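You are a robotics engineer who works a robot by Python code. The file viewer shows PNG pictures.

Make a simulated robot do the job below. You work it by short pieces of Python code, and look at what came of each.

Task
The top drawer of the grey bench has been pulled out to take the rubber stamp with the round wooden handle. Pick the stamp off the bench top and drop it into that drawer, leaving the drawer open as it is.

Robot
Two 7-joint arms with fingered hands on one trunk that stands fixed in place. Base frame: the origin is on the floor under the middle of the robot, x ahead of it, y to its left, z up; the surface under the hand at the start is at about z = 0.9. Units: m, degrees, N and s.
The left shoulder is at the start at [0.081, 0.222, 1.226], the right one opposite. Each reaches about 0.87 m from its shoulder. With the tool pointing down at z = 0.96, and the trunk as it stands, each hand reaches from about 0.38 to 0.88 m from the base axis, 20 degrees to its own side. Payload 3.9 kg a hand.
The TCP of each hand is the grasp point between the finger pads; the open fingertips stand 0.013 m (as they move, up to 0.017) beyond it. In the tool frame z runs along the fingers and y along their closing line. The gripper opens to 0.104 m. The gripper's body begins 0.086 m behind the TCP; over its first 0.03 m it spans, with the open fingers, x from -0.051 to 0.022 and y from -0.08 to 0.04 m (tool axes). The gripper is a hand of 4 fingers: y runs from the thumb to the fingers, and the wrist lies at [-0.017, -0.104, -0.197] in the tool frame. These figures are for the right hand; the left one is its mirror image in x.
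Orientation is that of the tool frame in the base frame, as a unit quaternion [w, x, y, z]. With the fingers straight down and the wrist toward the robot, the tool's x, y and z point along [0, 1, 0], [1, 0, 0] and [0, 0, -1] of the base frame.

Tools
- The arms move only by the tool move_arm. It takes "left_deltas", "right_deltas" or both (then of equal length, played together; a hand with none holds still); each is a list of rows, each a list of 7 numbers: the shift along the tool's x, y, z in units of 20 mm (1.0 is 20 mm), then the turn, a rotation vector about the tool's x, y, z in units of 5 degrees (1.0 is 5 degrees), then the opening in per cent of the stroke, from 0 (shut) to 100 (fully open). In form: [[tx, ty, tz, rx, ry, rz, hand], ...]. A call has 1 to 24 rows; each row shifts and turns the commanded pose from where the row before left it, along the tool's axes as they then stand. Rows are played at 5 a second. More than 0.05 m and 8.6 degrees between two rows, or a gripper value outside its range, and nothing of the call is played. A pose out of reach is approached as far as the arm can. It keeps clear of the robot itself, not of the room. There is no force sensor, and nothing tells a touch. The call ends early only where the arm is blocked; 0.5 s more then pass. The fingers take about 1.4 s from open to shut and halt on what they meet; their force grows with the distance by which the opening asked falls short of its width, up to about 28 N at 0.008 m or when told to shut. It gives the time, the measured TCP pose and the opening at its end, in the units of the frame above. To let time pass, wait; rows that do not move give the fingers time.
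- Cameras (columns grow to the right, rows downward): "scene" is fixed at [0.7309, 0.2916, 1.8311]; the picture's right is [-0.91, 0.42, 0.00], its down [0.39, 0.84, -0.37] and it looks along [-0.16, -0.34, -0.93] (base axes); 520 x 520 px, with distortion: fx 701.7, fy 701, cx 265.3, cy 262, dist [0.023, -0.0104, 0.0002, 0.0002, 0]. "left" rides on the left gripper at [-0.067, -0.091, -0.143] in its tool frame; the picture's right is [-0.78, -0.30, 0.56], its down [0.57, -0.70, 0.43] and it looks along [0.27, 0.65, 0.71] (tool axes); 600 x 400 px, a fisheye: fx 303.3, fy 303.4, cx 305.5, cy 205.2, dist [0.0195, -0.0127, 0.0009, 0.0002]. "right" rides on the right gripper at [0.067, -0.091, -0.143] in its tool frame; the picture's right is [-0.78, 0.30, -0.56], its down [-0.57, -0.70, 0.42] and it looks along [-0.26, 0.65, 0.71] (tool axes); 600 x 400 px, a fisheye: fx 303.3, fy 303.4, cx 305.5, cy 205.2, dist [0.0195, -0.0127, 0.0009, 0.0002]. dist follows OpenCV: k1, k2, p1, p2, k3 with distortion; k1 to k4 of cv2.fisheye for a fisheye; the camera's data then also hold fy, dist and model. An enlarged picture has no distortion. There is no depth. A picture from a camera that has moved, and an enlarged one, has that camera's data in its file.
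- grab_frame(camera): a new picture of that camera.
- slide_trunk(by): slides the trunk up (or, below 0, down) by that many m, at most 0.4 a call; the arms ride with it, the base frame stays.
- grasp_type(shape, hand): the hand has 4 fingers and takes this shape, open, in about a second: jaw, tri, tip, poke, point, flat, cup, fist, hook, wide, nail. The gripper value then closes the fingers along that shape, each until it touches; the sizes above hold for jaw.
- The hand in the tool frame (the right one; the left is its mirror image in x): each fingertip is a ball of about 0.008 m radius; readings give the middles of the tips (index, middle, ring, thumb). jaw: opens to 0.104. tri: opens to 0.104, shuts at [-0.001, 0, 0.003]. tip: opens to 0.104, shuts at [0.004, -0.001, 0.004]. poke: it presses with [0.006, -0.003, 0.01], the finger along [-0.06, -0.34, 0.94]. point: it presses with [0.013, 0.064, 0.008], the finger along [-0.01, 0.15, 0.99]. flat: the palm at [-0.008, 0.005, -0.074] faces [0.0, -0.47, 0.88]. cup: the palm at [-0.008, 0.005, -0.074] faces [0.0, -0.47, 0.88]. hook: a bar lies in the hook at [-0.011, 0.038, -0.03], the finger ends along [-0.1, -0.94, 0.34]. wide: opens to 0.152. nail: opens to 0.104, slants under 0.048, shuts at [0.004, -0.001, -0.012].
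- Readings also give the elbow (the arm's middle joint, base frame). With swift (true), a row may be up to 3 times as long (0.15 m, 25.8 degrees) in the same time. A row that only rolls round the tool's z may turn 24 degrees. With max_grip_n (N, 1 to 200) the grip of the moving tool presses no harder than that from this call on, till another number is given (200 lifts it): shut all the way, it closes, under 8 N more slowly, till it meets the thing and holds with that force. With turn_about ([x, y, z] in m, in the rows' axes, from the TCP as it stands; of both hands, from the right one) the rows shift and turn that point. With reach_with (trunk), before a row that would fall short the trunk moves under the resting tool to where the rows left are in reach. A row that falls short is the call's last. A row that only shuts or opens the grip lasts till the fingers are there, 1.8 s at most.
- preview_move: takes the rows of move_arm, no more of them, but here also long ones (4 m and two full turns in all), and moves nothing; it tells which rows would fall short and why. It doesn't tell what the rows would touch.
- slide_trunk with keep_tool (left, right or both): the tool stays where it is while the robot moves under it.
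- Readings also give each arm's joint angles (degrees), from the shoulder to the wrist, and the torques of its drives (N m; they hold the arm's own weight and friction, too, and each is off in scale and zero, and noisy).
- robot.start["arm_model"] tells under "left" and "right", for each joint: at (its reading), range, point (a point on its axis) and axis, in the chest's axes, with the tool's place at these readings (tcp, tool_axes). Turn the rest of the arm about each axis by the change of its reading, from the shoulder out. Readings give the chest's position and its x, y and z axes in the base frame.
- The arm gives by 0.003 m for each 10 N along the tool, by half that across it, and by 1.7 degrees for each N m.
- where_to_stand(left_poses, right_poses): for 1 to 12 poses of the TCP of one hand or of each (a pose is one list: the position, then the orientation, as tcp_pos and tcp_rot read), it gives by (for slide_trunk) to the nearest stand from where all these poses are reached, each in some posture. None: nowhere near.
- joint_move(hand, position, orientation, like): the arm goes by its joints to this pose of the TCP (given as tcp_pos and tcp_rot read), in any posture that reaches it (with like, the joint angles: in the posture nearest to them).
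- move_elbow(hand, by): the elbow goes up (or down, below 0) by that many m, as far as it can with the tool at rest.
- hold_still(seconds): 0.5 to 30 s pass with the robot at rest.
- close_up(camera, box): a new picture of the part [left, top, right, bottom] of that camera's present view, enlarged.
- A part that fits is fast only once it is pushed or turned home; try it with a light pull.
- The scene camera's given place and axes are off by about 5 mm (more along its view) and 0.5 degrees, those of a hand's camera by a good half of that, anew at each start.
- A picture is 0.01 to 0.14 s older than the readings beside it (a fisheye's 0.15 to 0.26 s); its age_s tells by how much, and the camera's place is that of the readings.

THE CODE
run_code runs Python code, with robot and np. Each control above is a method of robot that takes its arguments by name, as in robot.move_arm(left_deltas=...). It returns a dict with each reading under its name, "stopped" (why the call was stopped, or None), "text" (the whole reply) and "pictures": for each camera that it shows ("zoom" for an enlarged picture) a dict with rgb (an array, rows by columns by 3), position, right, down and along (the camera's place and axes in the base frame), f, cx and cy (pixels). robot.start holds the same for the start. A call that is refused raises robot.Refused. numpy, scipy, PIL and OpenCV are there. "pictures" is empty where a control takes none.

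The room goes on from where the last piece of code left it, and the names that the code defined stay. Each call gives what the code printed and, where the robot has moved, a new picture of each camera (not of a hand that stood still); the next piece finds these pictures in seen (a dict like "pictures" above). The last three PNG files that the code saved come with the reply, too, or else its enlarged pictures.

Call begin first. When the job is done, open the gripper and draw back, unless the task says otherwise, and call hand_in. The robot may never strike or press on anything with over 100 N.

Request:
begin()

```text
The code runs in /workdir/runs/start0.
t: 0.0
left_tcp_pos: [0.547, 0.259, 1.1423]
left_tcp_rot: [-0.001, 0.707, 0.707, 0.0]
left_gripper_width: 0.1036
left_shape: jaw
left_fingertips: [[-0.0119, 0.0593, 0.0027], [0.0116, 0.0598, 0.0038], [0.0352, 0.0596, 0.0003], [-0.0009, -0.0593, 0.0015]]
left_joint angles: [33.7, 50.4, -6.1, 125.9, 48.1, -105.9, 40.0]
left_joint torques: [12.12, 6.26, 4.53, 2.3, -0.9, 0.65, 0.05]
left_elbow: [0.2404, 0.4264, 1.0935]
right_tcp_pos: [0.5729, -0.1834, 1.0942]
right_tcp_rot: [0.0, 0.707, 0.707, 0.0]
right_gripper_width: 0.1036
right_shape: jaw
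right_fingertips: [[0.0124, 0.0587, 0.0029], [-0.0113, 0.0594, 0.0035], [-0.0351, 0.0596, 0.0002], [-0.0008, -0.0597, 0.0019]]
right_joint angles: [59.9, 73.5, -41.7, 106.9, -113.1, 77.5, -134.5]
right_joint torques: [13.39, 7.49, 8.51, -0.82, 0.46, -0.59, 0.0]
right_elbow: [0.2531, -0.4611, 1.2345]
trunk travel left (down, up): [-0.675, 0.265]
chest position: [-0.0006, 0.0006, 1.2216]
chest axes: [[1.0, 0.0, -0.0002], [0.0, 1.0, 0.0], [0.0002, 0.0, 1.0]]
at 0 s; pictures: scene, right, left
```

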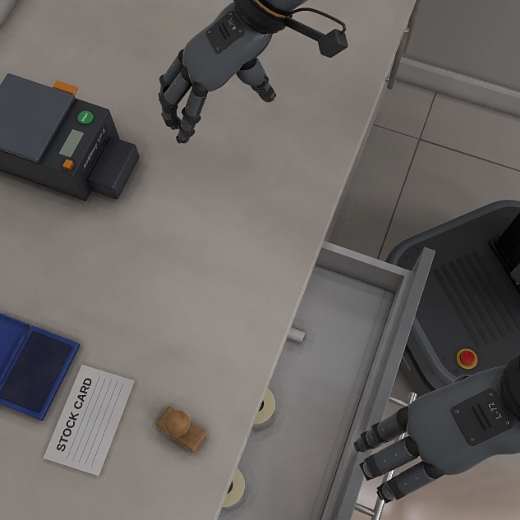

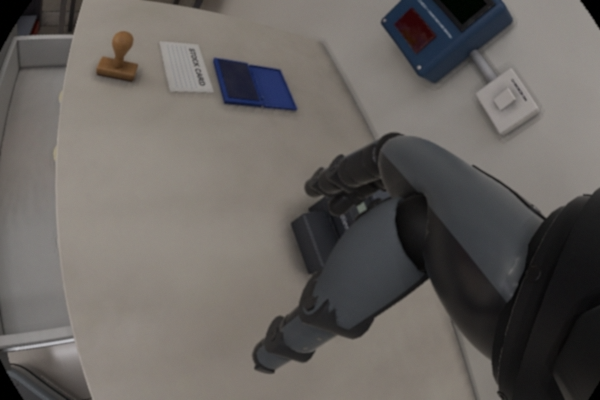

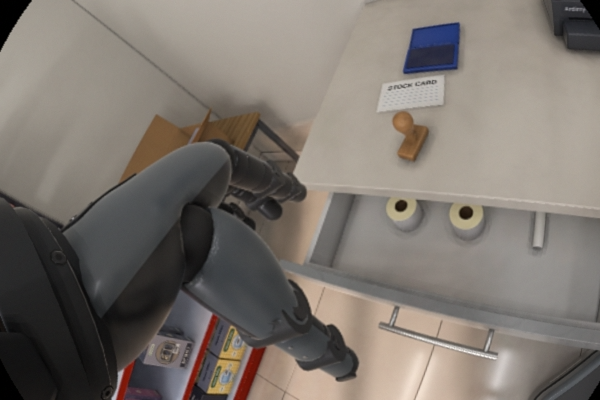

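```python
print(robot.start.keys())
for k,p in robot.start['pictures'].items():
    print(k,{a:(b if a!='rgb' else b.shape) for a,b in p.items()})
print(robot.start['arm_model'])
z1=robot.close_up(camera='scene',box=[130,380,230,480])
z2=robot.close_up(camera='left',box=[370,95,450,175])
z3=robot.close_up(camera='right',box=[80,20,160,100])
for z in (z1,z2,z3):
    print({a:(b if a!='rgb' else b.shape) for a,b in z['pictures']['zoom'].items()})
```

```text
dict_keys(['stopped', 'text', 't', 'left_tcp_pos', 'left_tcp_rot', 'left_gripper_width', 'left_shape', 'left_fingertips', 'left_joint angles', 'left_joint torques', 'left_elbow', 'right_tcp_pos', 'right_tcp_rot', 'right_gripper_width', 'right_shape', 'right_fingertips', 'right_joint angles', 'right_joint torques', 'right_elbow', 'trunk travel left (down, up)', 'chest position', 'chest axes', 'pictures', 'arm_model'])
scene {'position': array([0.7309, 0.2916, 1.8311]), 'right': array([-0.9084,  0.4181,  0.    ]), 'down': array([ 0.3883,  0.8436, -0.371 ]), 'along': array([-0.1551, -0.337 , -0.9286]), 'f': 701.7, 'cx': 265.3, 'cy': 262.0, 'fy': 701.0, 'dist': array([ 0.023 , -0.0104,  0.0002,  0.0002,  0.    ]), 'model': 'radial', 'age_s': 0.096, 'rgb': (520, 520, 3)}
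right {'position': array([ 0.4819, -0.1179,  1.2362]), 'right': array([ 0.2946, -0.7752,  0.5588]), 'down': array([-0.7007, -0.5728, -0.4254]), 'along': array([ 0.6498, -0.2662, -0.7119]), 'f': 303.3, 'cx': 305.5, 'cy': 205.2, 'fy': 303.4, 'dist': array([ 0.0195, -0.0127,  0.0009,  0.0002]), 'model': 'fisheye', 'age_s': 0.196, 'rgb': (400, 600, 3)}
left {'position': array([0.4581, 0.194 , 1.2865]), 'right': array([-0.2971, -0.7762, -0.556 ]), 'down': array([-0.7017,  0.5724, -0.4242]), 'along': array([ 0.6476,  0.2642, -0.7148]), 'f': 303.3, 'cx': 305.5, 'cy': 205.2, 'fy': 303.4, 'dist': array([ 0.0195, -0.0127,  0.0009,  0.0002]), 'model': 'fisheye', 'age_s': 0.217, 'rgb': (400, 600, 3)}
{'left': {'at': [33.65, 50.43, -6.1, 125.93, 48.14, -105.95, 39.96], 'range': [[-66.0, 170.0], [-23.0, 147.0], [-147.0, 147.0], [2.0, 144.0], [-164.0, 164.0], [-115.0, 115.0], [-172.0, 172.0]], 'point': [[0.0698, 0.1535, 0.0001], [0.0812, 0.222, 0.0034], [0.1214, 0.2853, -0.0403], [0.2408, 0.426, -0.1286], [0.3133, 0.3722, -0.0605], [0.4432, 0.2764, 0.1169], [0.4762, 0.2764, 0.0729]], 'axis': [[0.0001, -0.9553, -0.2955], [0.8323, -0.1638, 0.5296], [-0.4636, -0.7294, 0.503], [0.2137, -0.643, -0.7355], [-0.4242, 0.6171, -0.6628], [-0.5128, -0.7669, -0.3859], [-0.6012, -0.0002, 0.7991]], 'slides': [False, False, False, False, False, False, False], 'tcp': [0.5475, 0.2596, -0.0797], 'tool_axes': [[-0.0007, 1.0, -0.0003], [1.0, 0.0007, -0.0008], [-0.0008, -0.0003, -1.0]]}, 'right': {'at': [59.94, 73.55, -41.68, 106.9, -113.11, 77.47, -134.54], 'range': [[-66.0, 170.0], [-23.0, 147.0], [-147.0, 147.0], [2.0, 144.0], [-164.0, 164.0], [-115.0, 115.0], [-172.0, 172.0]], 'point': [[0.0698, -0.1535, 0.0001], [0.0876, -0.22, 0.0099], [0.1291, -0.2961, 0.0082], [0.2516, -0.46, 0.0117], [0.3465, -0.4051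, 0.0393], [0.4684, -0.2006, 0.0682], [0.5015, -0.2006, 0.0243]], 'axis': [[-0.0001, -0.9553, 0.2955], [-0.5007, -0.2558, -0.827], [0.4795, -0.8774, -0.0189], [-0.2052, -0.1331, 0.9696], [0.677, 0.6962, 0.2389], [-0.5695, 0.7011, -0.4291], [0.602, 0.0002, -0.7985]], 'slides': [False, False, False, False, False, False, False], 'tcp': [0.5728, -0.1838, -0.1283], 'tool_axes': [[-0.0005, 1.0, -0.0001], [1.0, 0.0005, 0.0002], [0.0002, -0.0001, -1.0]]}}
{'position': array([0.7309, 0.2916, 1.8311]), 'right': array([-0.9084,  0.4181,  0.    ]), 'down': array([ 0.3883,  0.8436, -0.371 ]), 'along': array([-0.1551, -0.337 , -0.9286]), 'f': 3654.3, 'cx': 703.5, 'cy': -614.2, 'age_s': 0.096, 'rgb': (520, 520, 3)}
{'position': array([0.4581, 0.194 , 1.2865]), 'right': array([-0.2971, -0.7762, -0.556 ]), 'down': array([-0.7017,  0.5724, -0.4242]), 'along': array([ 0.6476,  0.2642, -0.7148]), 'f': 1857.5, 'cx': -401.9, 'cy': 775.8, 'age_s': 0.217, 'rgb': (600, 600, 3)}
{'position': array([ 0.4819, -0.1179,  1.2362]), 'right': array([ 0.2946, -0.7752,  0.5588]), 'down': array([-0.7007, -0.5728, -0.4254]), 'along': array([ 0.6498, -0.2662, -0.7119]), 'f': 1091.8, 'cx': 1190.6, 'cy': 1002.2, 'age_s': 0.196, 'rgb': (600, 600, 3)}
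at 0 s; pictures: 002_zoom.png, 003_zoom.png, 004_zoom.png
```

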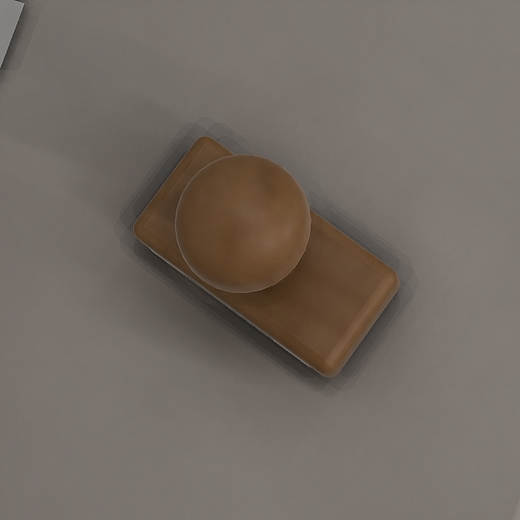

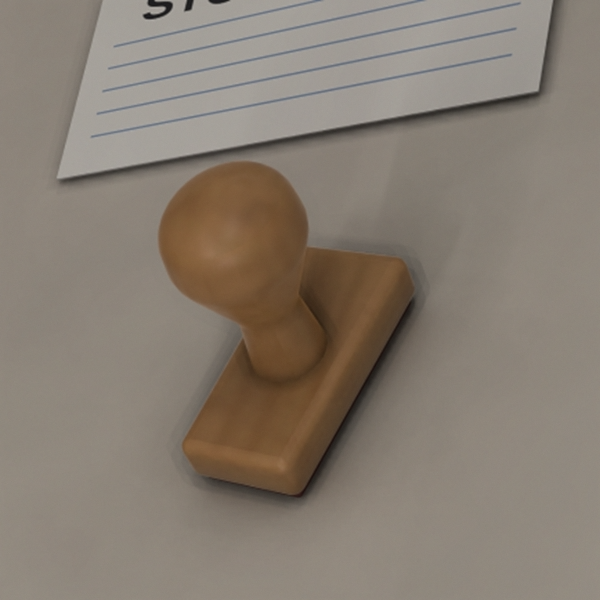

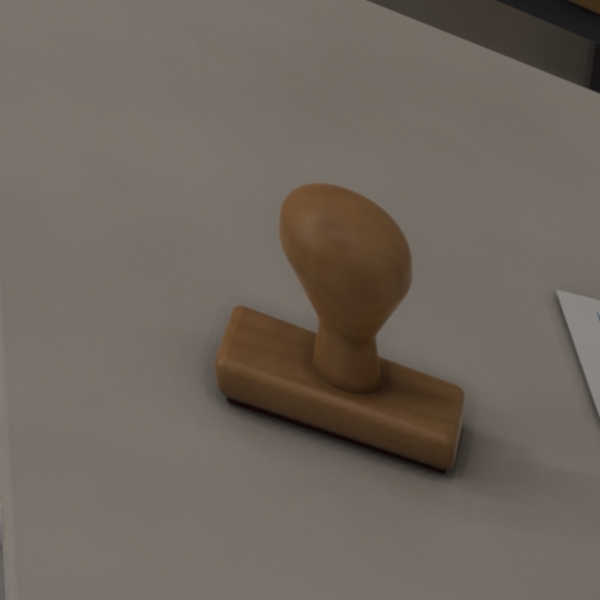

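```python
import cv2
from scipy.spatial.transform import Rotation as Rot
from PIL import Image
def ray(p,u,v):
    m=p.get('model')
    fy=p.get('fy',p['f'])
    K=np.array([[p['f'],0,p['cx']],[0,fy,p['cy']],[0,0,1.]])
    pt=np.array([[[u,v]]],float)
    if m=='fisheye': x,y=cv2.fisheye.undistortPoints(pt,K,np.array(p['dist'],float))[0,0]
    elif m=='radial': x,y=cv2.undistortPoints(pt,K,np.array(p['dist'],float))[0,0]
    else: x,y=(u-p['cx'])/p['f'],(v-p['cy'])/fy
    d=x*np.array(p['right'])+y*np.array(p['down'])+np.array(p['along'])
    return np.array(p['position']),d/np.linalg.norm(d)
def tri(*rs):
    A=np.zeros((3,3));b=np.zeros(3)
    for o,d in rs:
        M=np.eye(3)-np.outer(d,d);A+=M;b+=M@o
    X=np.linalg.solve(A,b)
    return X.round(4),[round(float(np.linalg.norm(np.cross(X-o,d))),4) for o,d in rs]
def onz(p,u,v,z):
    o,d=ray(p,u,v);return (o+d*(z-o[2])/d[2]).round(4)
def proj(p,X):
    X=np.array(X,float)-p['position']
    c=np.array([X@p['right'],X@p['down'],X@p['along']])
    m=p.get('model');fy=p.get('fy',p['f'])
    K=np.array([[p['f'],0,p['cx']],[0,fy,p['cy']],[0,0,1.]])
    if m=='fisheye': return cv2.fisheye.projectPoints(c.reshape(1,1,3),np.zeros(3),np.zeros(3),K,np.array(p['dist'],float))[0].ravel()
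    if m=='radial': return cv2.projectPoints(c.reshape(1,1,3),np.zeros(3),np.zeros(3),K,np.array(p['dist'],float))[0].ravel()
    return np.array([p['f']*c[0]/c[2]+p['cx'],fy*c[1]/c[2]+p['cy']])
S,L,Rr=[z['pictures']['zoom'] for z in (z1,z2,z3)]
print('knob',tri(ray(S,243.5,223.5),ray(L,233,236),ray(Rr,346,248)))
K0=tri(ray(S,243.5,223.5),ray(L,233,236),ray(Rr,346,248))[0]
print('diam', 135/S['f']*((K0-S['position'])@S['along']))
# base top corners: near (-x), -y
print('c -x -y',tri(ray(S,398,280),ray(L,291,465),ray(Rr,220,362)))
print('c -x +y',tri(ray(S,330,374),ray(L,185,446),ray(Rr,240,308)))
print('c +x -y',tri(ray(S,206,139),ray(L,404,262),ray(Rr,456,442)))
print('c +x +y',tri(ray(S,135,231),ray(Rr,463,390)))
P=robot.start['pictures']
print('card corner',tri(ray(P['scene'],99,476),ray(L,58,179),ray(P['right'],160,42)))
print('card corner2',tri(ray(P['scene'],134,380),ray(L,539,92),ray(P['right'],170,91)))
for k in P: Image.fromarray(P[k]['rgb']).resize((P[k]['rgb'].shape[1]*2,P[k]['rgb'].shape[0]*2),Image.LANCZOS).save(k+'_big.png')
```

```text
knob (array([0.7746, 0.1219, 0.958 ]), [0.0022, 0.0018, 0.0035])
diam 0.03181407606107873
c -x -y (array([0.7478, 0.1403, 0.9116]), [0.0032, 0.0013, 0.0043])
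c -x +y (array([0.7718, 0.1547, 0.9109]), [0.003, 0.0015, 0.0042])
c +x -y (array([0.7784, 0.0888, 0.9121]), [0.0034, 0.0024, 0.0055])
c +x +y (array([0.8019, 0.102 , 0.9136]), [0.0032, 0.0032])
card corner (array([0.8926, 0.1307, 0.8986]), [0.0026, 0.0028, 0.0045])
card corner2 (array([0.808 , 0.0348, 0.8998]), [0.002, 0.0029, 0.0039])
at 0 s; pictures: scene_big.png, right_big.png, left_big.png
```

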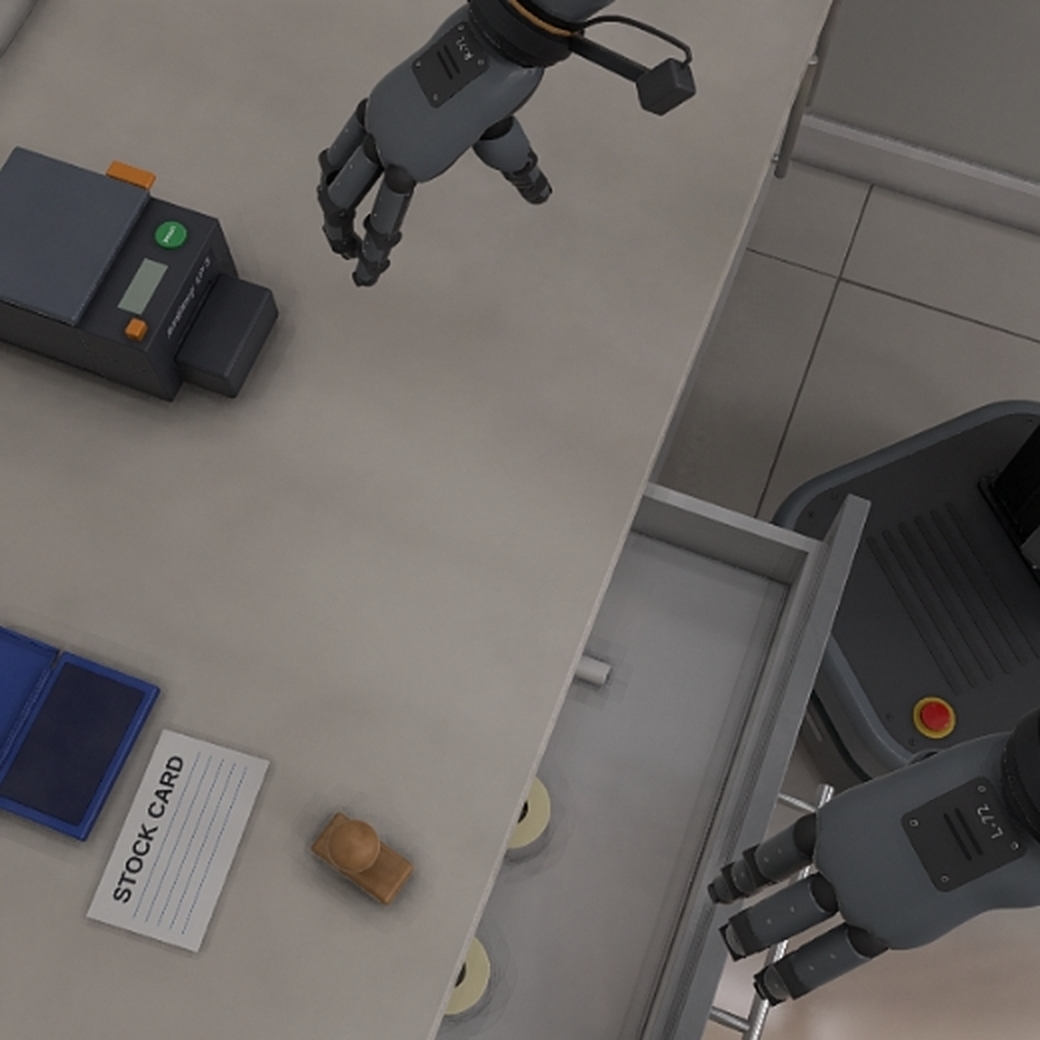

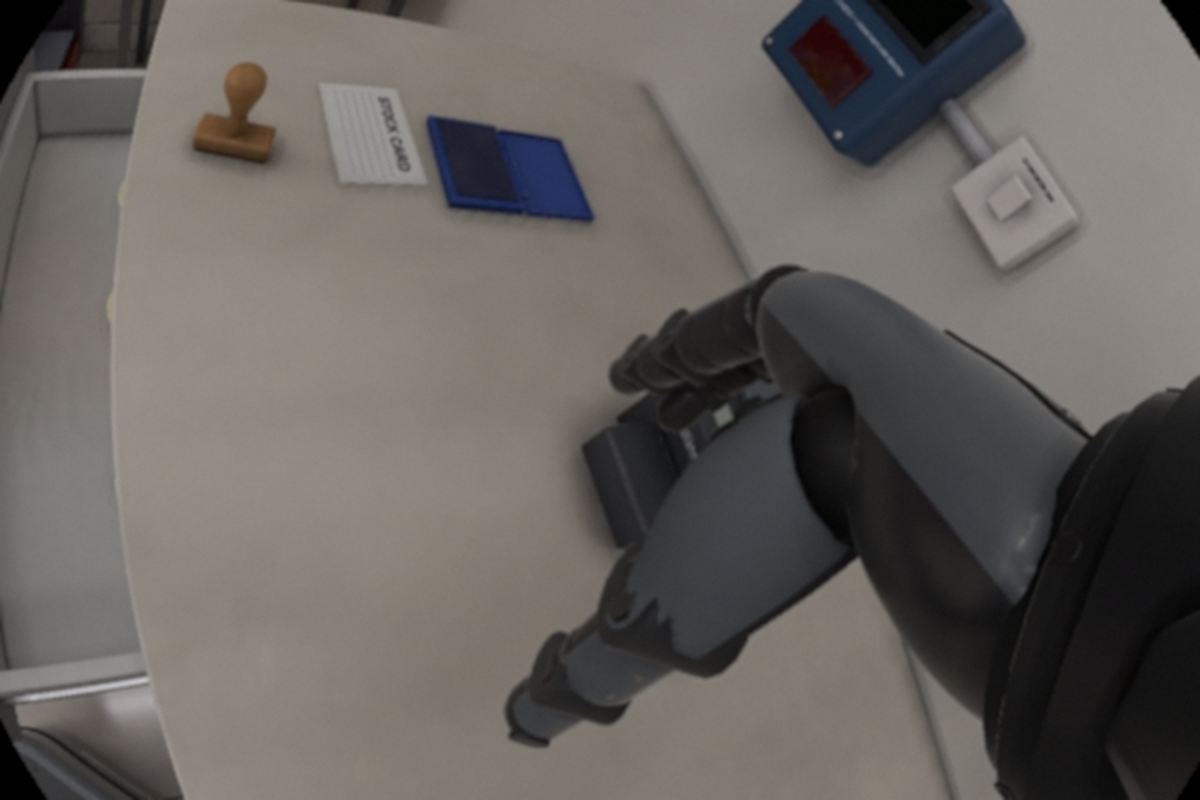

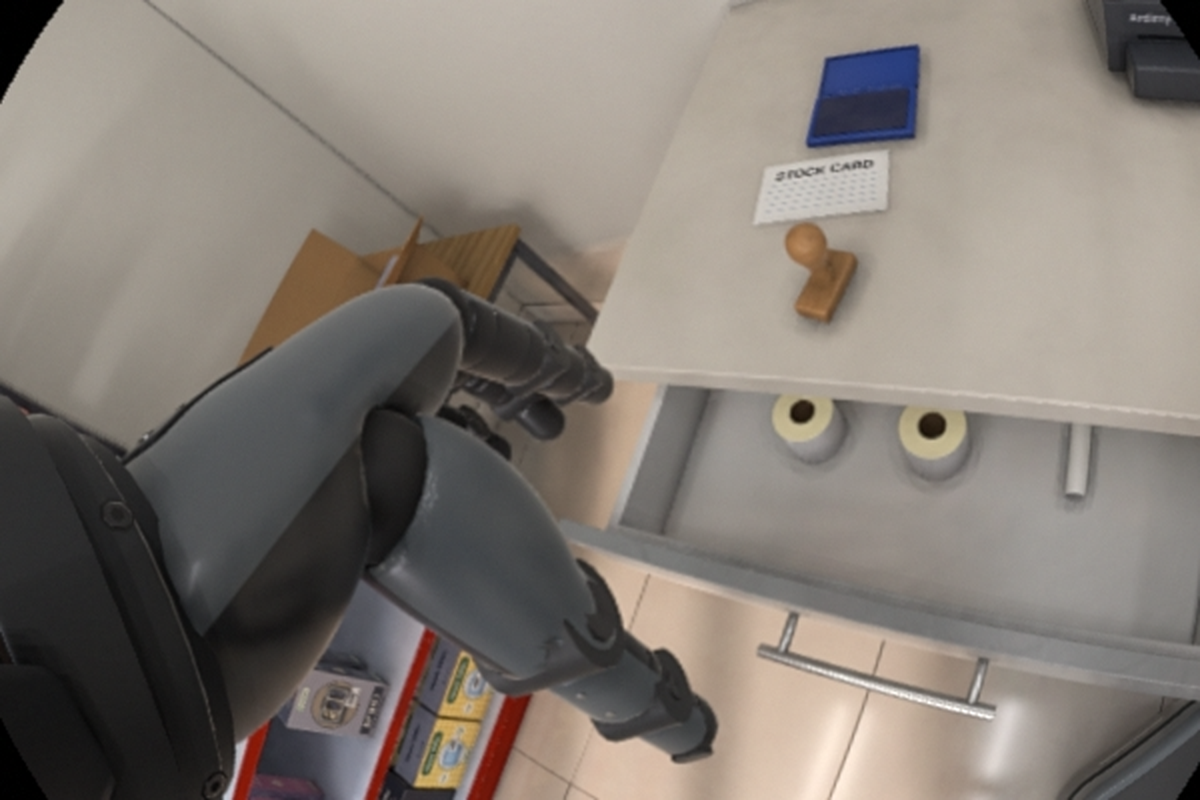

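```python
Sc,Lc,Rc=P['scene'],P['left'],P['right']
def h(p,u,v): return ray(p,u/2,v/2)
print('bench edge scene',[onz(Sc,u/2,v/2,0.9) for u,v in [(830,0),(644,485),(570,675),(432,1036)]])
print('bench edge left',[onz(Lc,u/2,v/2,0.9) for u,v in [(612,367),(900,387),(1199,415)]])
print('bench edge right',[onz(Rc,u/2,v/2,0.9) for u,v in [(150,70),(112,400),(148,660)]])
print('roll1',tri(h(Sc,520,812),h(Lc,932,426)))
print('roll2',tri(h(Sc,458,975),h(Lc,802,411)))
print('pen end',tri(h(Sc,607,674),h(Lc,1075,492)))
print('handle end',tri(h(Sc,826,788),h(Lc,995,713)))
print('floor corner front right',tri(h(Sc,790,586),h(Lc,1193,640)))
print('floor corner front left',tri(h(Rc,40,138),h(Lc,662,537)))
print('top corner front left',tri(h(Rc,33,78),h(Lc,615,524)))
print('top corner front right',tri(h(Sc,812,550),h(Rc,0,672)))
for z in (0.87,0.86,0.85):
    print(z,'front panel',[onz(Sc,u/2,v/2,z) for u,v in [(849,494),(870,502),(700,1036),(675,1036)]], [onz(Lc,u/2,v/2,z) for u,v in [(560,522),(900,605),(1199,672)]])
za=robot.close_up(camera='scene',box=[280,220,460,400])
zb=robot.close_up(camera='left',box=[420,170,600,370])
zc=robot.close_up(camera='left',box=[270,170,450,350])
```

```text
bench edge scene [array([ 0.1505, -0.3707,  0.9   ]), array([ 0.4883, -0.0396,  0.9   ]), array([0.5975, 0.0662, 0.9   ]), array([0.7746, 0.2398, 0.9   ])]
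bench edge left [array([0.8514, 0.3192, 0.9   ]), array([0.6642, 0.1316, 0.9   ]), array([ 0.5126, -0.0206,  0.9   ])]
bench edge right [array([0.7885, 0.2408, 0.9   ]), array([0.5731, 0.0302, 0.9   ]), array([ 0.4735, -0.0712,  0.9   ])]
roll1 (array([0.6616, 0.1201, 0.8161]), [0.0027, 0.0027])
roll2 (array([0.7473, 0.2034, 0.8147]), [0.0029, 0.0029])
pen end (array([0.5531, 0.0467, 0.7761]), [0.0007, 0.0007])
handle end (array([0.4438, 0.1953, 0.7799]), [0.0009, 0.0009])
floor corner front right (array([0.4006, 0.0487, 0.8156]), [0.0039, 0.0039])
floor corner front left (array([0.7553, 0.394 , 0.7527]), [0.0005, 0.0005])
top corner front left (array([0.7573, 0.4074, 0.8233]), [0.0016, 0.0016])
top corner front right (array([0.3841, 0.0287, 0.8063]), [0.0142, 0.0142])
0.87 front panel [array([0.3455, 0.0199, 0.87  ]), array([0.3345, 0.032 , 0.87  ]), array([0.6197, 0.31  , 0.87  ]), array([0.6343, 0.3033, 0.87  ])] [array([0.7606, 0.4378, 0.87  ]), array([0.543 , 0.2139, 0.87  ]), array([0.3862, 0.0691, 0.87  ])]
0.86 front panel [array([0.3414, 0.017 , 0.86  ]), array([0.3304, 0.0293, 0.86  ]), array([0.6186, 0.3101, 0.86  ]), array([0.6333, 0.3034, 0.86  ])] [array([0.7679, 0.4437, 0.86  ]), array([0.545 , 0.2144, 0.86  ]), array([0.3845, 0.0661, 0.86  ])]
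0.85 front panel [array([0.3374, 0.0142, 0.85  ]), array([0.3263, 0.0266, 0.85  ]), array([0.6174, 0.3103, 0.85  ]), array([0.6323, 0.3035, 0.85  ])] [array([0.7751, 0.4495, 0.85  ]), array([0.5471, 0.2149, 0.85  ]), array([0.3828, 0.0631, 0.85  ])]
at 0 s; pictures: 005_zoom.png, 006_zoom.png, 007_zoom.png
```

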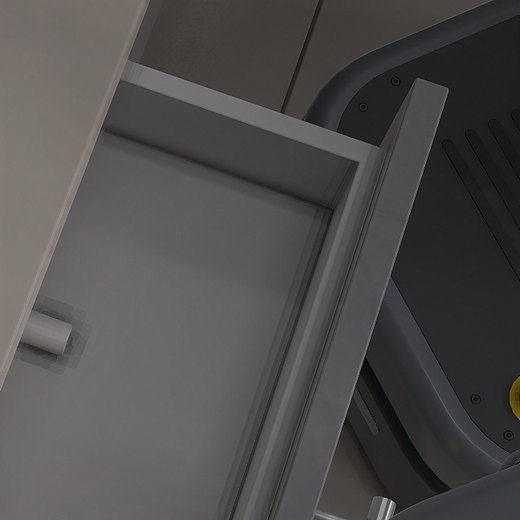

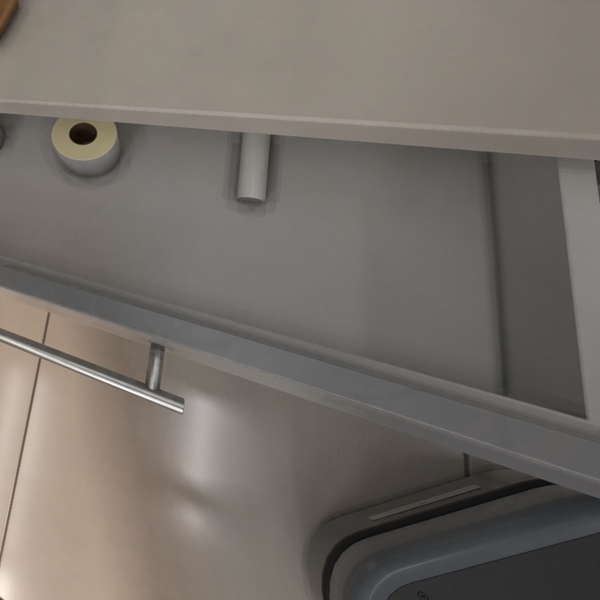

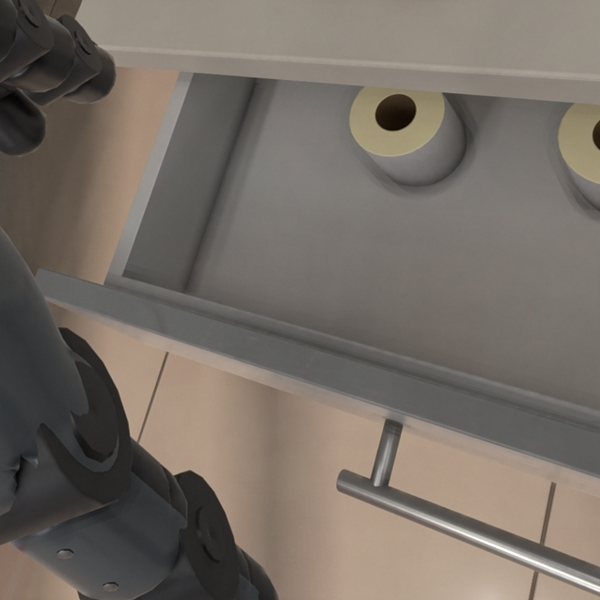

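```python
e=np.array([0.715,0.699,0]); n=np.array([0.699,-0.715,0])
R0=np.array([[0,1,0],[1,0,0],[0,0,-1.]]).T
def Rdown(yaw,pitch=0):
    return Rot.from_euler('z',yaw,degrees=True).as_matrix()@R0@Rot.from_euler('x',pitch,degrees=True).as_matrix()
def q2R(q): return Rot.from_quat([q[1],q[2],q[3],q[0]]).as_matrix()
def R2q(R):
    q=Rot.from_matrix(R).as_quat(); return [float(q[3]),float(q[0]),float(q[1]),float(q[2])]
st=dict(robot.start)
def rows_for(p0,Ra,way,grip,step=0.02,astep=5):
    rows=[];p=np.array(p0,float);R=Ra
    for (p1,R1) in way:
        p1=np.array(p1,float)
        rv=Rot.from_matrix(R.T@R1).as_rotvec()
        N=int(max(1,np.ceil(np.linalg.norm(p1-p)/step),np.ceil(np.degrees(np.linalg.norm(rv))/astep)))
        dp=(p1-p)/N
        for i in range(N):
            rows.append([float(x) for x in list(R.T@dp/0.02)+list(np.degrees(rv)/N/5)+[grip]])
            R=R@Rot.from_rotvec(rv/N).as_matrix()
        p=p1
    return rows
def pose(hand='left'): return np.array(st[hand+'_tcp_pos']),q2R(st[hand+'_tcp_rot'])
def show(r,hand='left'):
    global st
    st=r
    print('stopped',r['stopped'],'t',r['t'])
    for k in ('tcp_pos','tcp_rot','gripper_width','fingertips','joint angles','joint torques','elbow'): print(' ',k,r[hand+'_'+k])
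    print('  chest',r['chest position'])
for yaw in (0,20,31,44):
    p,R=pose()
    way=[([0.775,0.122,1.08],Rdown(yaw)),([0.775,0.122,0.955],Rdown(yaw)),([0.775,0.122,1.04],Rdown(yaw)),(e*0.46+n*0.305+[0,0,1.04],Rdown(44)),(e*0.46+n*0.305+[0,0,0.825],Rdown(44))]
    rows=rows_for(p,R,way,100,step=0.1,astep=25)
    print(yaw,len(rows),robot.preview_move(left_deltas=rows)['text'])
```

```text
0 12 every row is in reach
left fingertips at the last pose, as now bent (base frame): [[0.594, 0.136, 0.822], [0.579, 0.153, 0.821], [0.562, 0.17, 0.825], [0.5, 0.062, 0.824]]
20 12 every row is in reach
left fingertips at the last pose, as now bent (base frame): [[0.594, 0.136, 0.822], [0.578, 0.153, 0.821], [0.562, 0.17, 0.825], [0.5, 0.062, 0.824]]
31 12 every row is in reach
left fingertips at the last pose, as now bent (base frame): [[0.594, 0.136, 0.822], [0.579, 0.153, 0.821], [0.562, 0.171, 0.825], [0.5, 0.062, 0.824]]
44 12 every row is in reach
left fingertips at the last pose, as now bent (base frame): [[0.594, 0.136, 0.822], [0.579, 0.153, 0.821], [0.562, 0.17, 0.825], [0.5, 0.062, 0.824]]
at 0 s; pictures: scene
```

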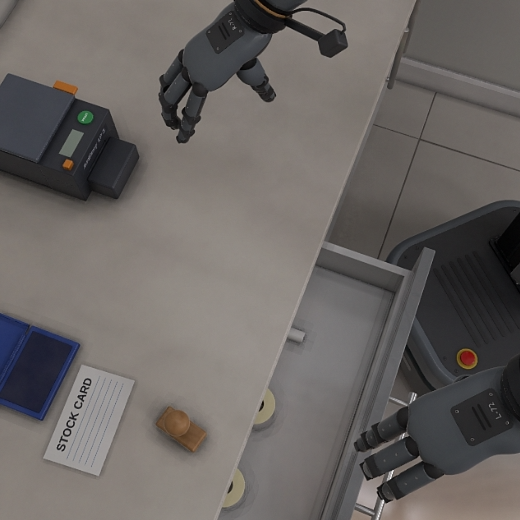

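```python
r=robot.grasp_type(shape='tri',hand='left'); show(r)
def go(way,grip,hand='left',step=0.02,astep=5,**kw):
    p,R=pose(hand)
    rows=rows_for(p,R,way,grip,step,astep)
    for i in range(0,len(rows),24):
        r=robot.move_arm(**{hand+'_deltas':rows[i:i+24]},**kw)
        if r['stopped']: break
    show(r,hand); return r
r=go([([0.775,0.122,1.06],Rdown(25))],70)
```

```text
stopped None t 0.9
  tcp_pos [0.5469, 0.2591, 1.1423]
  tcp_rot [-0.001, 0.707, 0.708, 0.0]
  gripper_width 0.1037
  fingertips [[-0.0119, 0.0593, 0.0027], [0.0116, 0.0598, 0.0038], [0.0291, -0.0078, -0.0475], [-0.0009, -0.0593, 0.0015]]
  joint angles [33.6, 50.4, -6.1, 125.9, 48.1, -105.9, 40.0]
  joint torques [12.27, 6.2, 4.55, 2.39, -0.86, 0.64, 0.04]
  elbow [0.2404, 0.4264, 1.0935]
  chest [-0.0006, 0.0006, 1.2216]
stopped None t 4.3
  tcp_pos [0.7769, 0.1242, 1.0602]
  tcp_rot [0.0, 0.537, 0.843, -0.002]
  gripper_width 0.0713
  fingertips [[-0.0108, 0.0448, 0.0039], [0.0103, 0.0439, 0.0035], [0.0304, -0.0065, -0.0545], [0.0002, -0.045, 0.0035]]
  joint angles [71.1, 21.5, -43.1, 56.6, 27.7, -84.9, 62.0]
  joint torques [19.62, 4.8, 3.78, 4.35, -1.3, 0.53, 0.09]
  elbow [0.3727, 0.2398, 1.1644]
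  chest [0.0006, 0.0007, 1.2235]
at 4 s; pictures: scene, left
```

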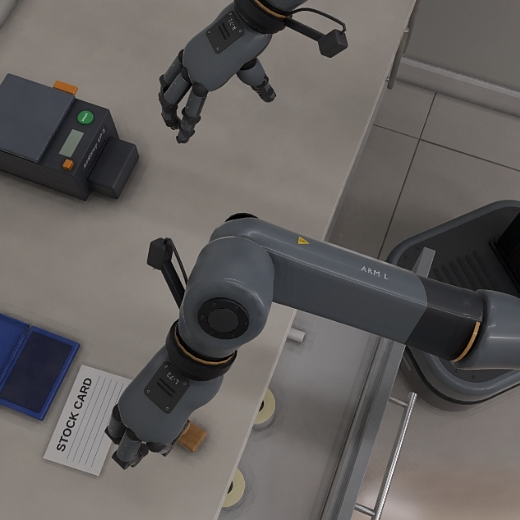

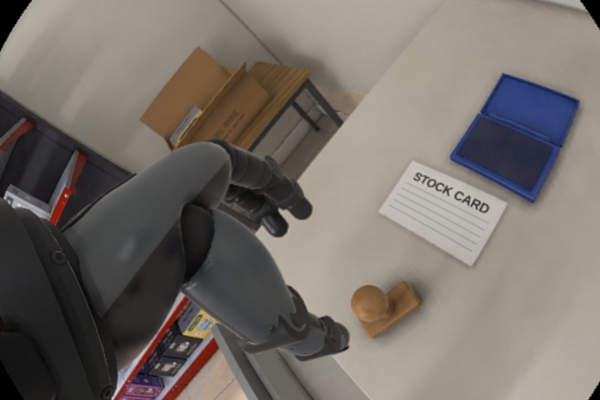

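```python
z4=robot.close_up(camera='left',box=[335,255,435,355])['pictures']['zoom']
print(proj(z4,K0))
r=go([([0.775,0.122,1.005],Rdown(25))],70)
z5=robot.close_up(camera='left',box=[280,190,420,330])['pictures']['zoom']
print(proj(z5,K0))
```

```text
[213.61557065 233.31350055]
stopped None t 5.4
  tcp_pos [0.7746, 0.1199, 1.0037]
  tcp_rot [0.0, 0.537, 0.843, -0.002]
  gripper_width 0.0713
  fingertips [[-0.0108, 0.0448, 0.0039], [0.0103, 0.0439, 0.0035], [0.0304, -0.0065, -0.0545], [0.0002, -0.045, 0.0035]]
  joint angles [66.2, 20.2, -44.7, 56.3, 24.8, -80.5, 64.3]
  joint torques [20.12, 3.6, 3.39, 4.22, -1.15, 0.48, 0.0]
  elbow [0.3608, 0.2447, 1.1393]
  chest [0.001, 0.0002, 1.2235]
[246.5761358  362.47206743]
at 5 s; pictures: scene, left, 016_zoom.png, 018_zoom.png
```

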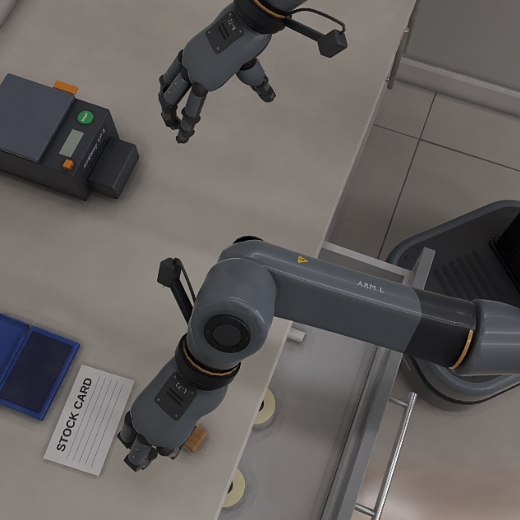

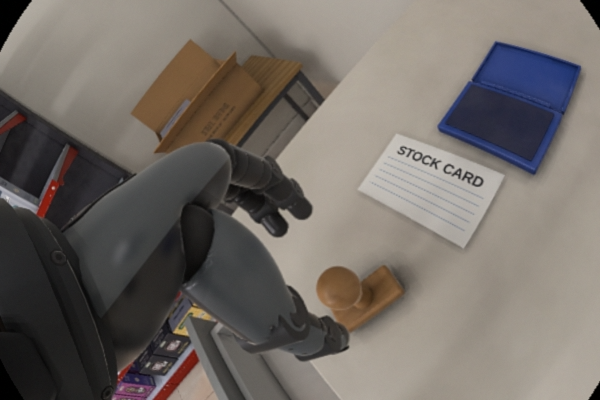

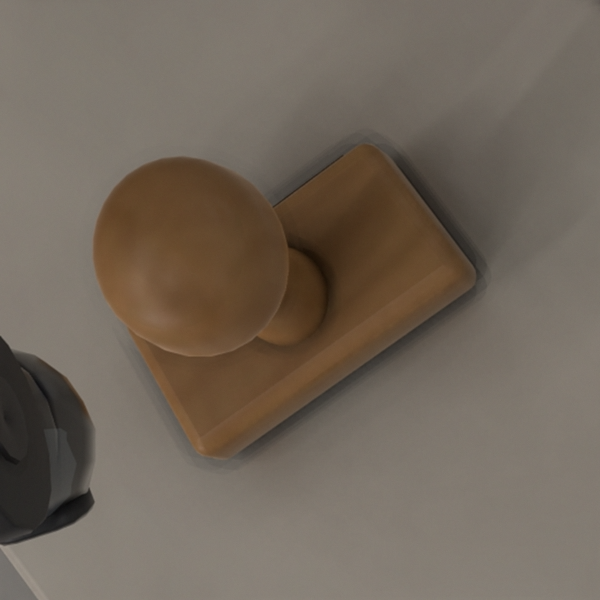

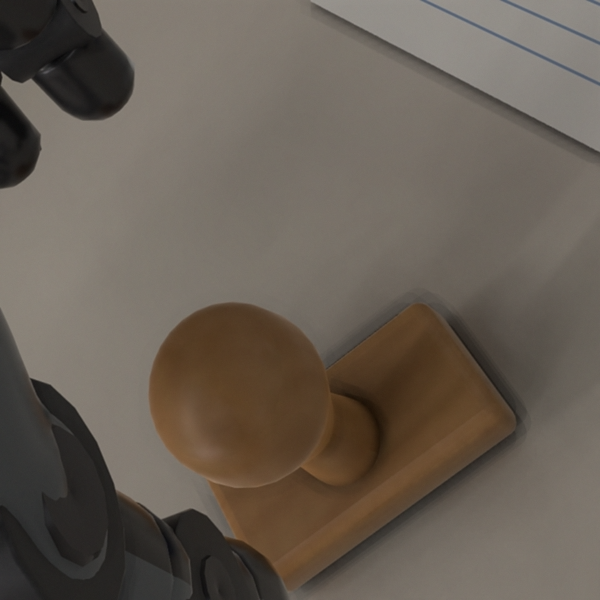

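```python
print(tri(ray(L,232,234),ray(z4,191,256),ray(z5,240,395)))
print(tri(ray(L,232,234),ray(z4,191,256),ray(z5,240,395),ray(S,243.5,223.5)))
print(tri(ray(L,232,234),ray(z4,191,256),ray(z5,240,395),ray(S,243.5,223.5),ray(Rr,346,244)))
for zz in (0.955,0.958,0.961): print(zz,onz(L,232,234,zz),onz(z4,191,256,zz),onz(z5,240,395,zz),onz(S,243.5,223.5,zz))
p,R=pose()
for f in st['left_fingertips']: print(f,proj(z5,p+R@np.array(f)),proj(seen['left'],p+R@np.array(f)))
print('card',tri(ray(Lc,377,112),ray(seen['left'],358,189)),tri(ray(Lc,444,104.5),ray(seen['left'],464,248)))
for zc_,(u,v),dpx in ((z4,(191,256),193),(z5,(240,395),180),(L,(232,234),147)):
    o,d=ray(zc_,u,v); X=np.array([0.773,0.122,0.958]); dep=(X-o)@zc_['along']; print('diam',dpx/zc_['f']*dep)
```

```text
(array([0.7698, 0.1238, 0.961 ]), [0.0011, 0.0013, 0.0023])
(array([0.7707, 0.1237, 0.9604]), [0.0008, 0.0014, 0.0026, 0.0018])
(array([0.7717, 0.1225, 0.9609]), [0.0015, 0.0026, 0.0034, 0.0009, 0.0057])
0.955 [0.7769 0.1228 0.955 ] [0.7717 0.1274 0.955 ] [0.7697 0.1248 0.955 ] [0.7726 0.122  0.955 ]
0.958 [0.774  0.1235 0.958 ] [0.7711 0.1262 0.958 ] [0.769  0.1232 0.958 ] [0.7725 0.1226 0.958 ]
0.961 [0.7711 0.1241 0.961 ] [0.7705 0.1249 0.961 ] [0.7682 0.1216 0.961 ] [0.7723 0.1231 0.961 ]
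[-0.0108, 0.0448, 0.0039] [99.50438282 53.2292908 ] [304.05687896 202.9888679 ]
[0.0103, 0.0439, 0.0035] [  9.14076004 123.23574901] [280.82387622 221.00354306]
[0.0304, -0.0065, -0.0545] [-307.00851912  334.38983145] [204.60037017 271.96222435]
[0.0002, -0.045, 0.0035] [237.37144978 584.98485667] [337.58448883 332.14843225]
card (array([0.8864, 0.1331, 0.9021]), [0.0012, 0.0012]) (array([0.8022, 0.0376, 0.9034]), [0.0003, 0.0003])
diam 0.03263493303680565
diam 0.03233471326530613
diam 0.033215956974427994
at 5 s; pictures: none, as the robot has not moved
```

```python
print(onz(z5,252,376,0.959),onz(z4,204,236,0.959))
r=go([([0.7725,0.122,0.985],Rdown(25))],65,step=0.01)
r=go([([0.7725,0.122,0.956],Rdown(25))],65,step=0.008)
z6=robot.close_up(camera='left',box=[240,170,400,370])['pictures']['zoom']
p,R=pose()
print(proj(z6,[0.7725,0.122,0.959]),[proj(z6,p+R@np.array(f)) for f in st['left_fingertips']])
z7=robot.close_up(camera='right',box=[70,0,190,120])['pictures']['zoom']
z8=robot.close_up(camera='scene',box=[110,370,230,490])['pictures']['zoom']
```

```text
[0.7718 0.1203 0.959 ] [0.774  0.1233 0.959 ]
stopped None t 6.1
  tcp_pos [0.7719, 0.1216, 0.9847]
  tcp_rot [0.0, 0.538, 0.843, 0.002]
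  gripper_width 0.0673
  fingertips [[-0.0103, 0.0412, 0.0041], [0.0105, 0.0421, 0.0044], [0.0304, -0.0065, -0.0545], [-0.0005, -0.0423, 0.0038]]
  joint angles [64.5, 19.9, -45.5, 56.4, 23.5, -79.2, 65.2]
  joint torques [19.65, 3.63, 3.57, 4.26, -1.27, 0.44, 0.07]
  elbow [0.3599, 0.243, 1.1281]
  chest [0.001, 0.0003, 1.2235]
stopped None t 7.3
  tcp_pos [0.7717, 0.122, 0.9565]
  tcp_rot [0.0, 0.539, 0.843, 0.002]
  gripper_width 0.0673
  fingertips [[-0.0103, 0.0412, 0.0041], [0.0105, 0.0421, 0.0044], [0.0304, -0.0065, -0.0545], [-0.0005, -0.0423, 0.0038]]
  joint angles [62.6, 19.0, -46.4, 54.5, 22.3, -76.1, 66.0]
  joint torques [19.38, 3.44, 3.33, 4.42, -1.25, 0.45, 0.07]
  elbow [0.3545, 0.2402, 1.1219]
  chest [0.001, 0.0002, 1.2235]
[261.63324701 252.97659214] [array([258.4948328 , 107.09604428]), array([195.98905844, 150.67613801]), array([-25.62268889, 293.60196147]), array([349.76073241, 451.37708673])]
at 7 s; pictures: scene, left, 022_zoom.png, 023_zoom.png, 024_zoom.png
```

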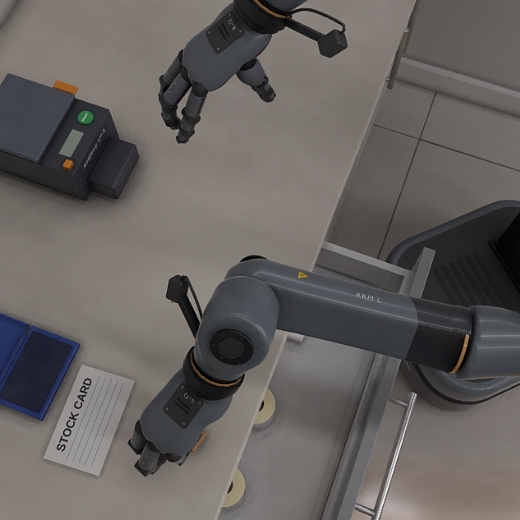

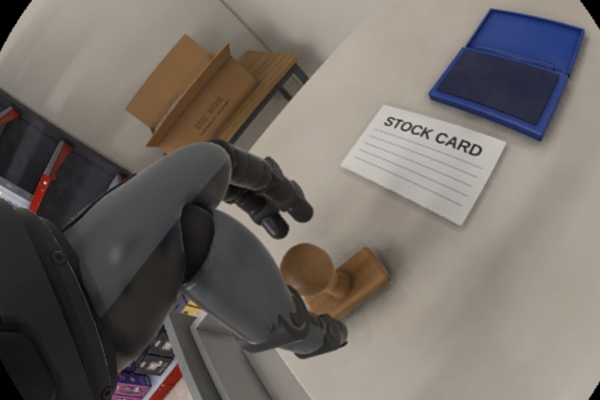

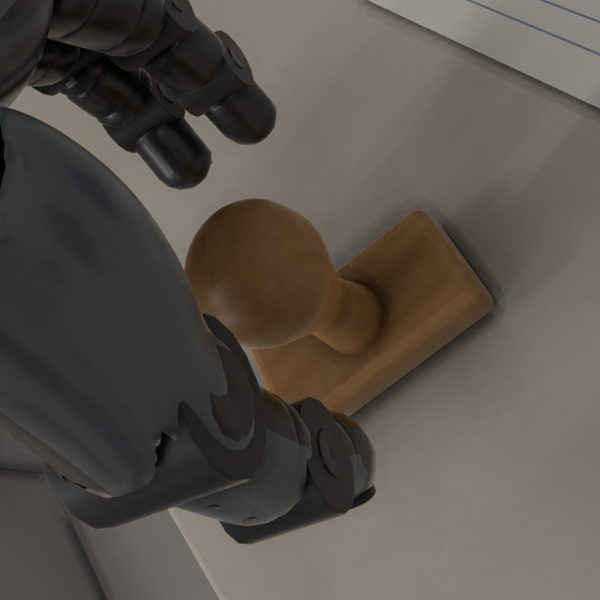

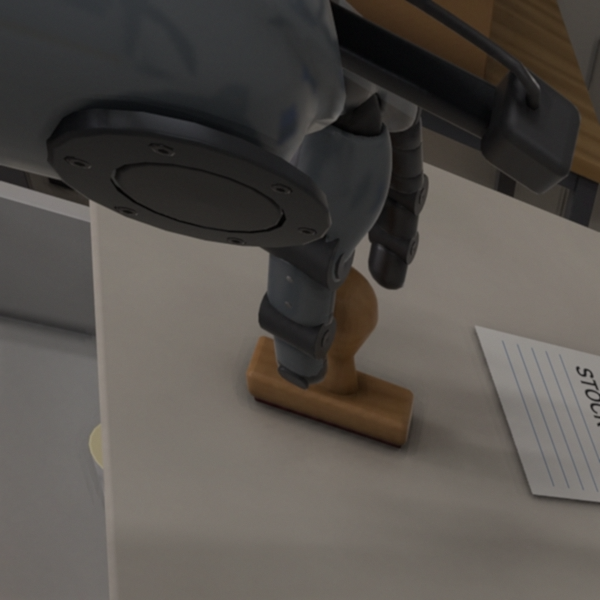

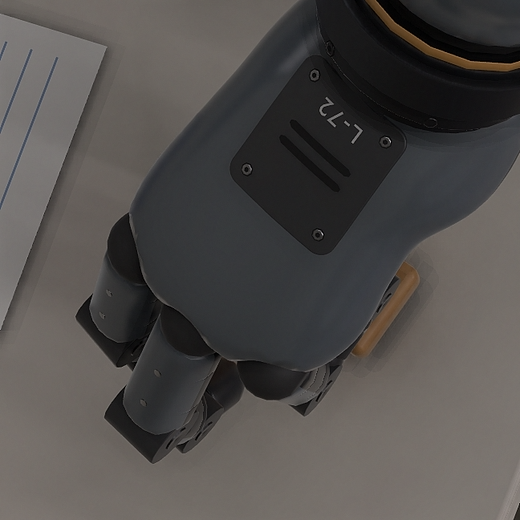

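```python
r=robot.move_arm(left_deltas=[[0,0,0,0,0,0,g] for g in (55,48,42,38)],max_grip_n=7); show(r)
r=robot.move_arm(left_deltas=[[0,0,0,0,0,0,0]]*3,max_grip_n=7); show(r)
z6=robot.close_up(camera='left',box=[240,170,400,370])['pictures']['zoom']
z7=robot.close_up(camera='right',box=[70,0,190,120])['pictures']['zoom']
```

```text
stopped None t 9.6
  tcp_pos [0.7717, 0.1218, 0.9568]
  tcp_rot [0.0, 0.539, 0.843, 0.002]
  gripper_width 0.0388
  fingertips [[-0.0089, 0.0274, 0.0036], [0.0102, 0.0285, 0.0028], [0.0304, -0.0065, -0.0545], [-0.0001, -0.0269, 0.0027]]
  joint angles [62.6, 19.0, -46.4, 54.5, 22.3, -76.1, 66.0]
  joint torques [19.45, 3.63, 3.36, 4.45, -1.26, 0.39, 0.05]
  elbow [0.3545, 0.2402, 1.1219]
  chest [0.0009, 0.0013, 1.2241]
stopped None t 11.3
  tcp_pos [0.7718, 0.1218, 0.9566]
  tcp_rot [0.0, 0.539, 0.843, 0.002]
  gripper_width 0.0209
  fingertips [[-0.0081, 0.0185, 0.0041], [0.0109, 0.0163, 0.0041], [0.0302, -0.0074, -0.0562], [0.0005, -0.0209, 0.0026]]
  joint angles [62.6, 19.0, -46.4, 54.5, 22.3, -76.1, 66.0]
  joint torques [19.67, 3.7, 3.55, 4.45, -1.31, 0.42, 0.05]
  elbow [0.3545, 0.2402, 1.1219]
  chest [0.001, 0.0013, 1.2241]
at 11 s; pictures: scene, left, 028_zoom.png, 029_zoom.png
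```

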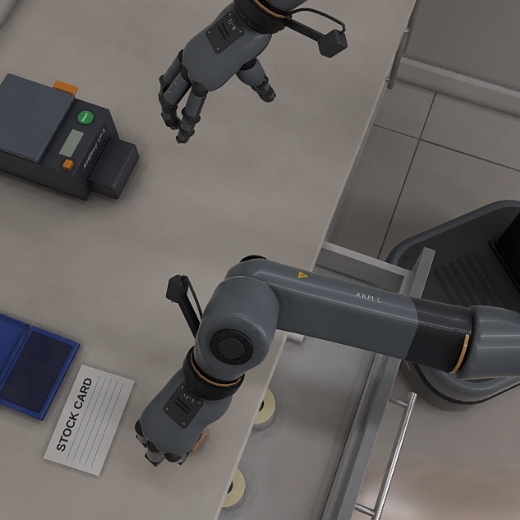

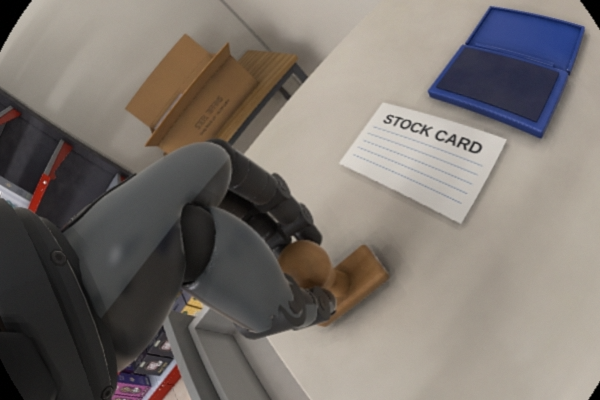

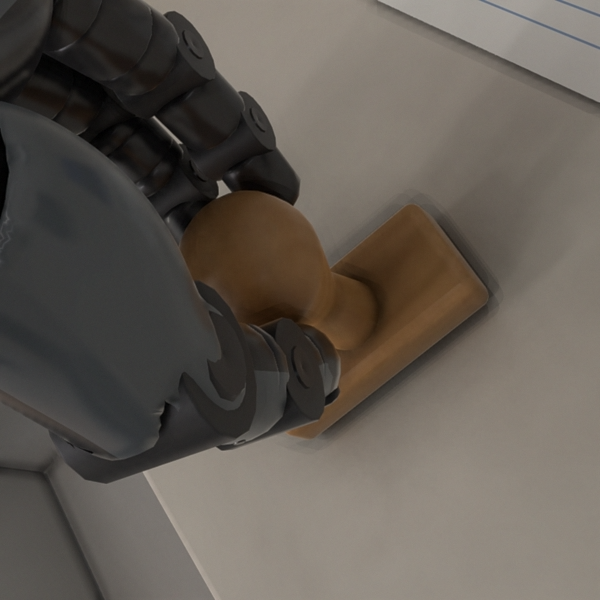

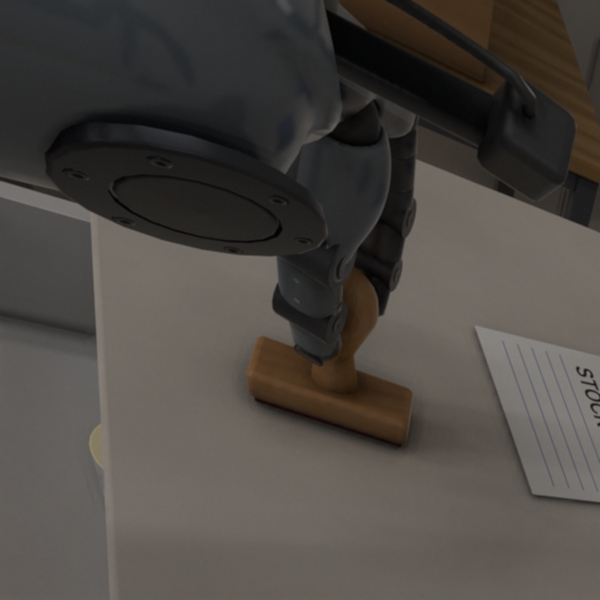

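```python
p,R=pose()
r=go([(p+[0,0,0.035],R)],0,step=0.006,max_grip_n=7)
z6=robot.close_up(camera='left',box=[240,170,400,370])['pictures']['zoom']
z7=robot.close_up(camera='right',box=[70,0,190,120])['pictures']['zoom']
```

```text
stopped None t 12.9
  tcp_pos [0.7731, 0.122, 0.9927]
  tcp_rot [0.0, 0.539, 0.843, 0.002]
  gripper_width 0.0184
  fingertips [[-0.0072, 0.0187, 0.0042], [0.0114, 0.0151, 0.0038], [0.0298, -0.006, -0.0622], [-0.0004, -0.0203, 0.0028]]
  joint angles [64.6, 19.9, -44.5, 56.7, 23.1, -79.8, 64.5]
  joint torques [20.23, 4.26, 3.71, 4.41, -1.25, 0.34, 0.02]
  elbow [0.359, 0.2456, 1.1312]
  chest [0.0009, 0.0013, 1.2241]
at 13 s; pictures: scene, left, 032_zoom.png, 033_zoom.png
```

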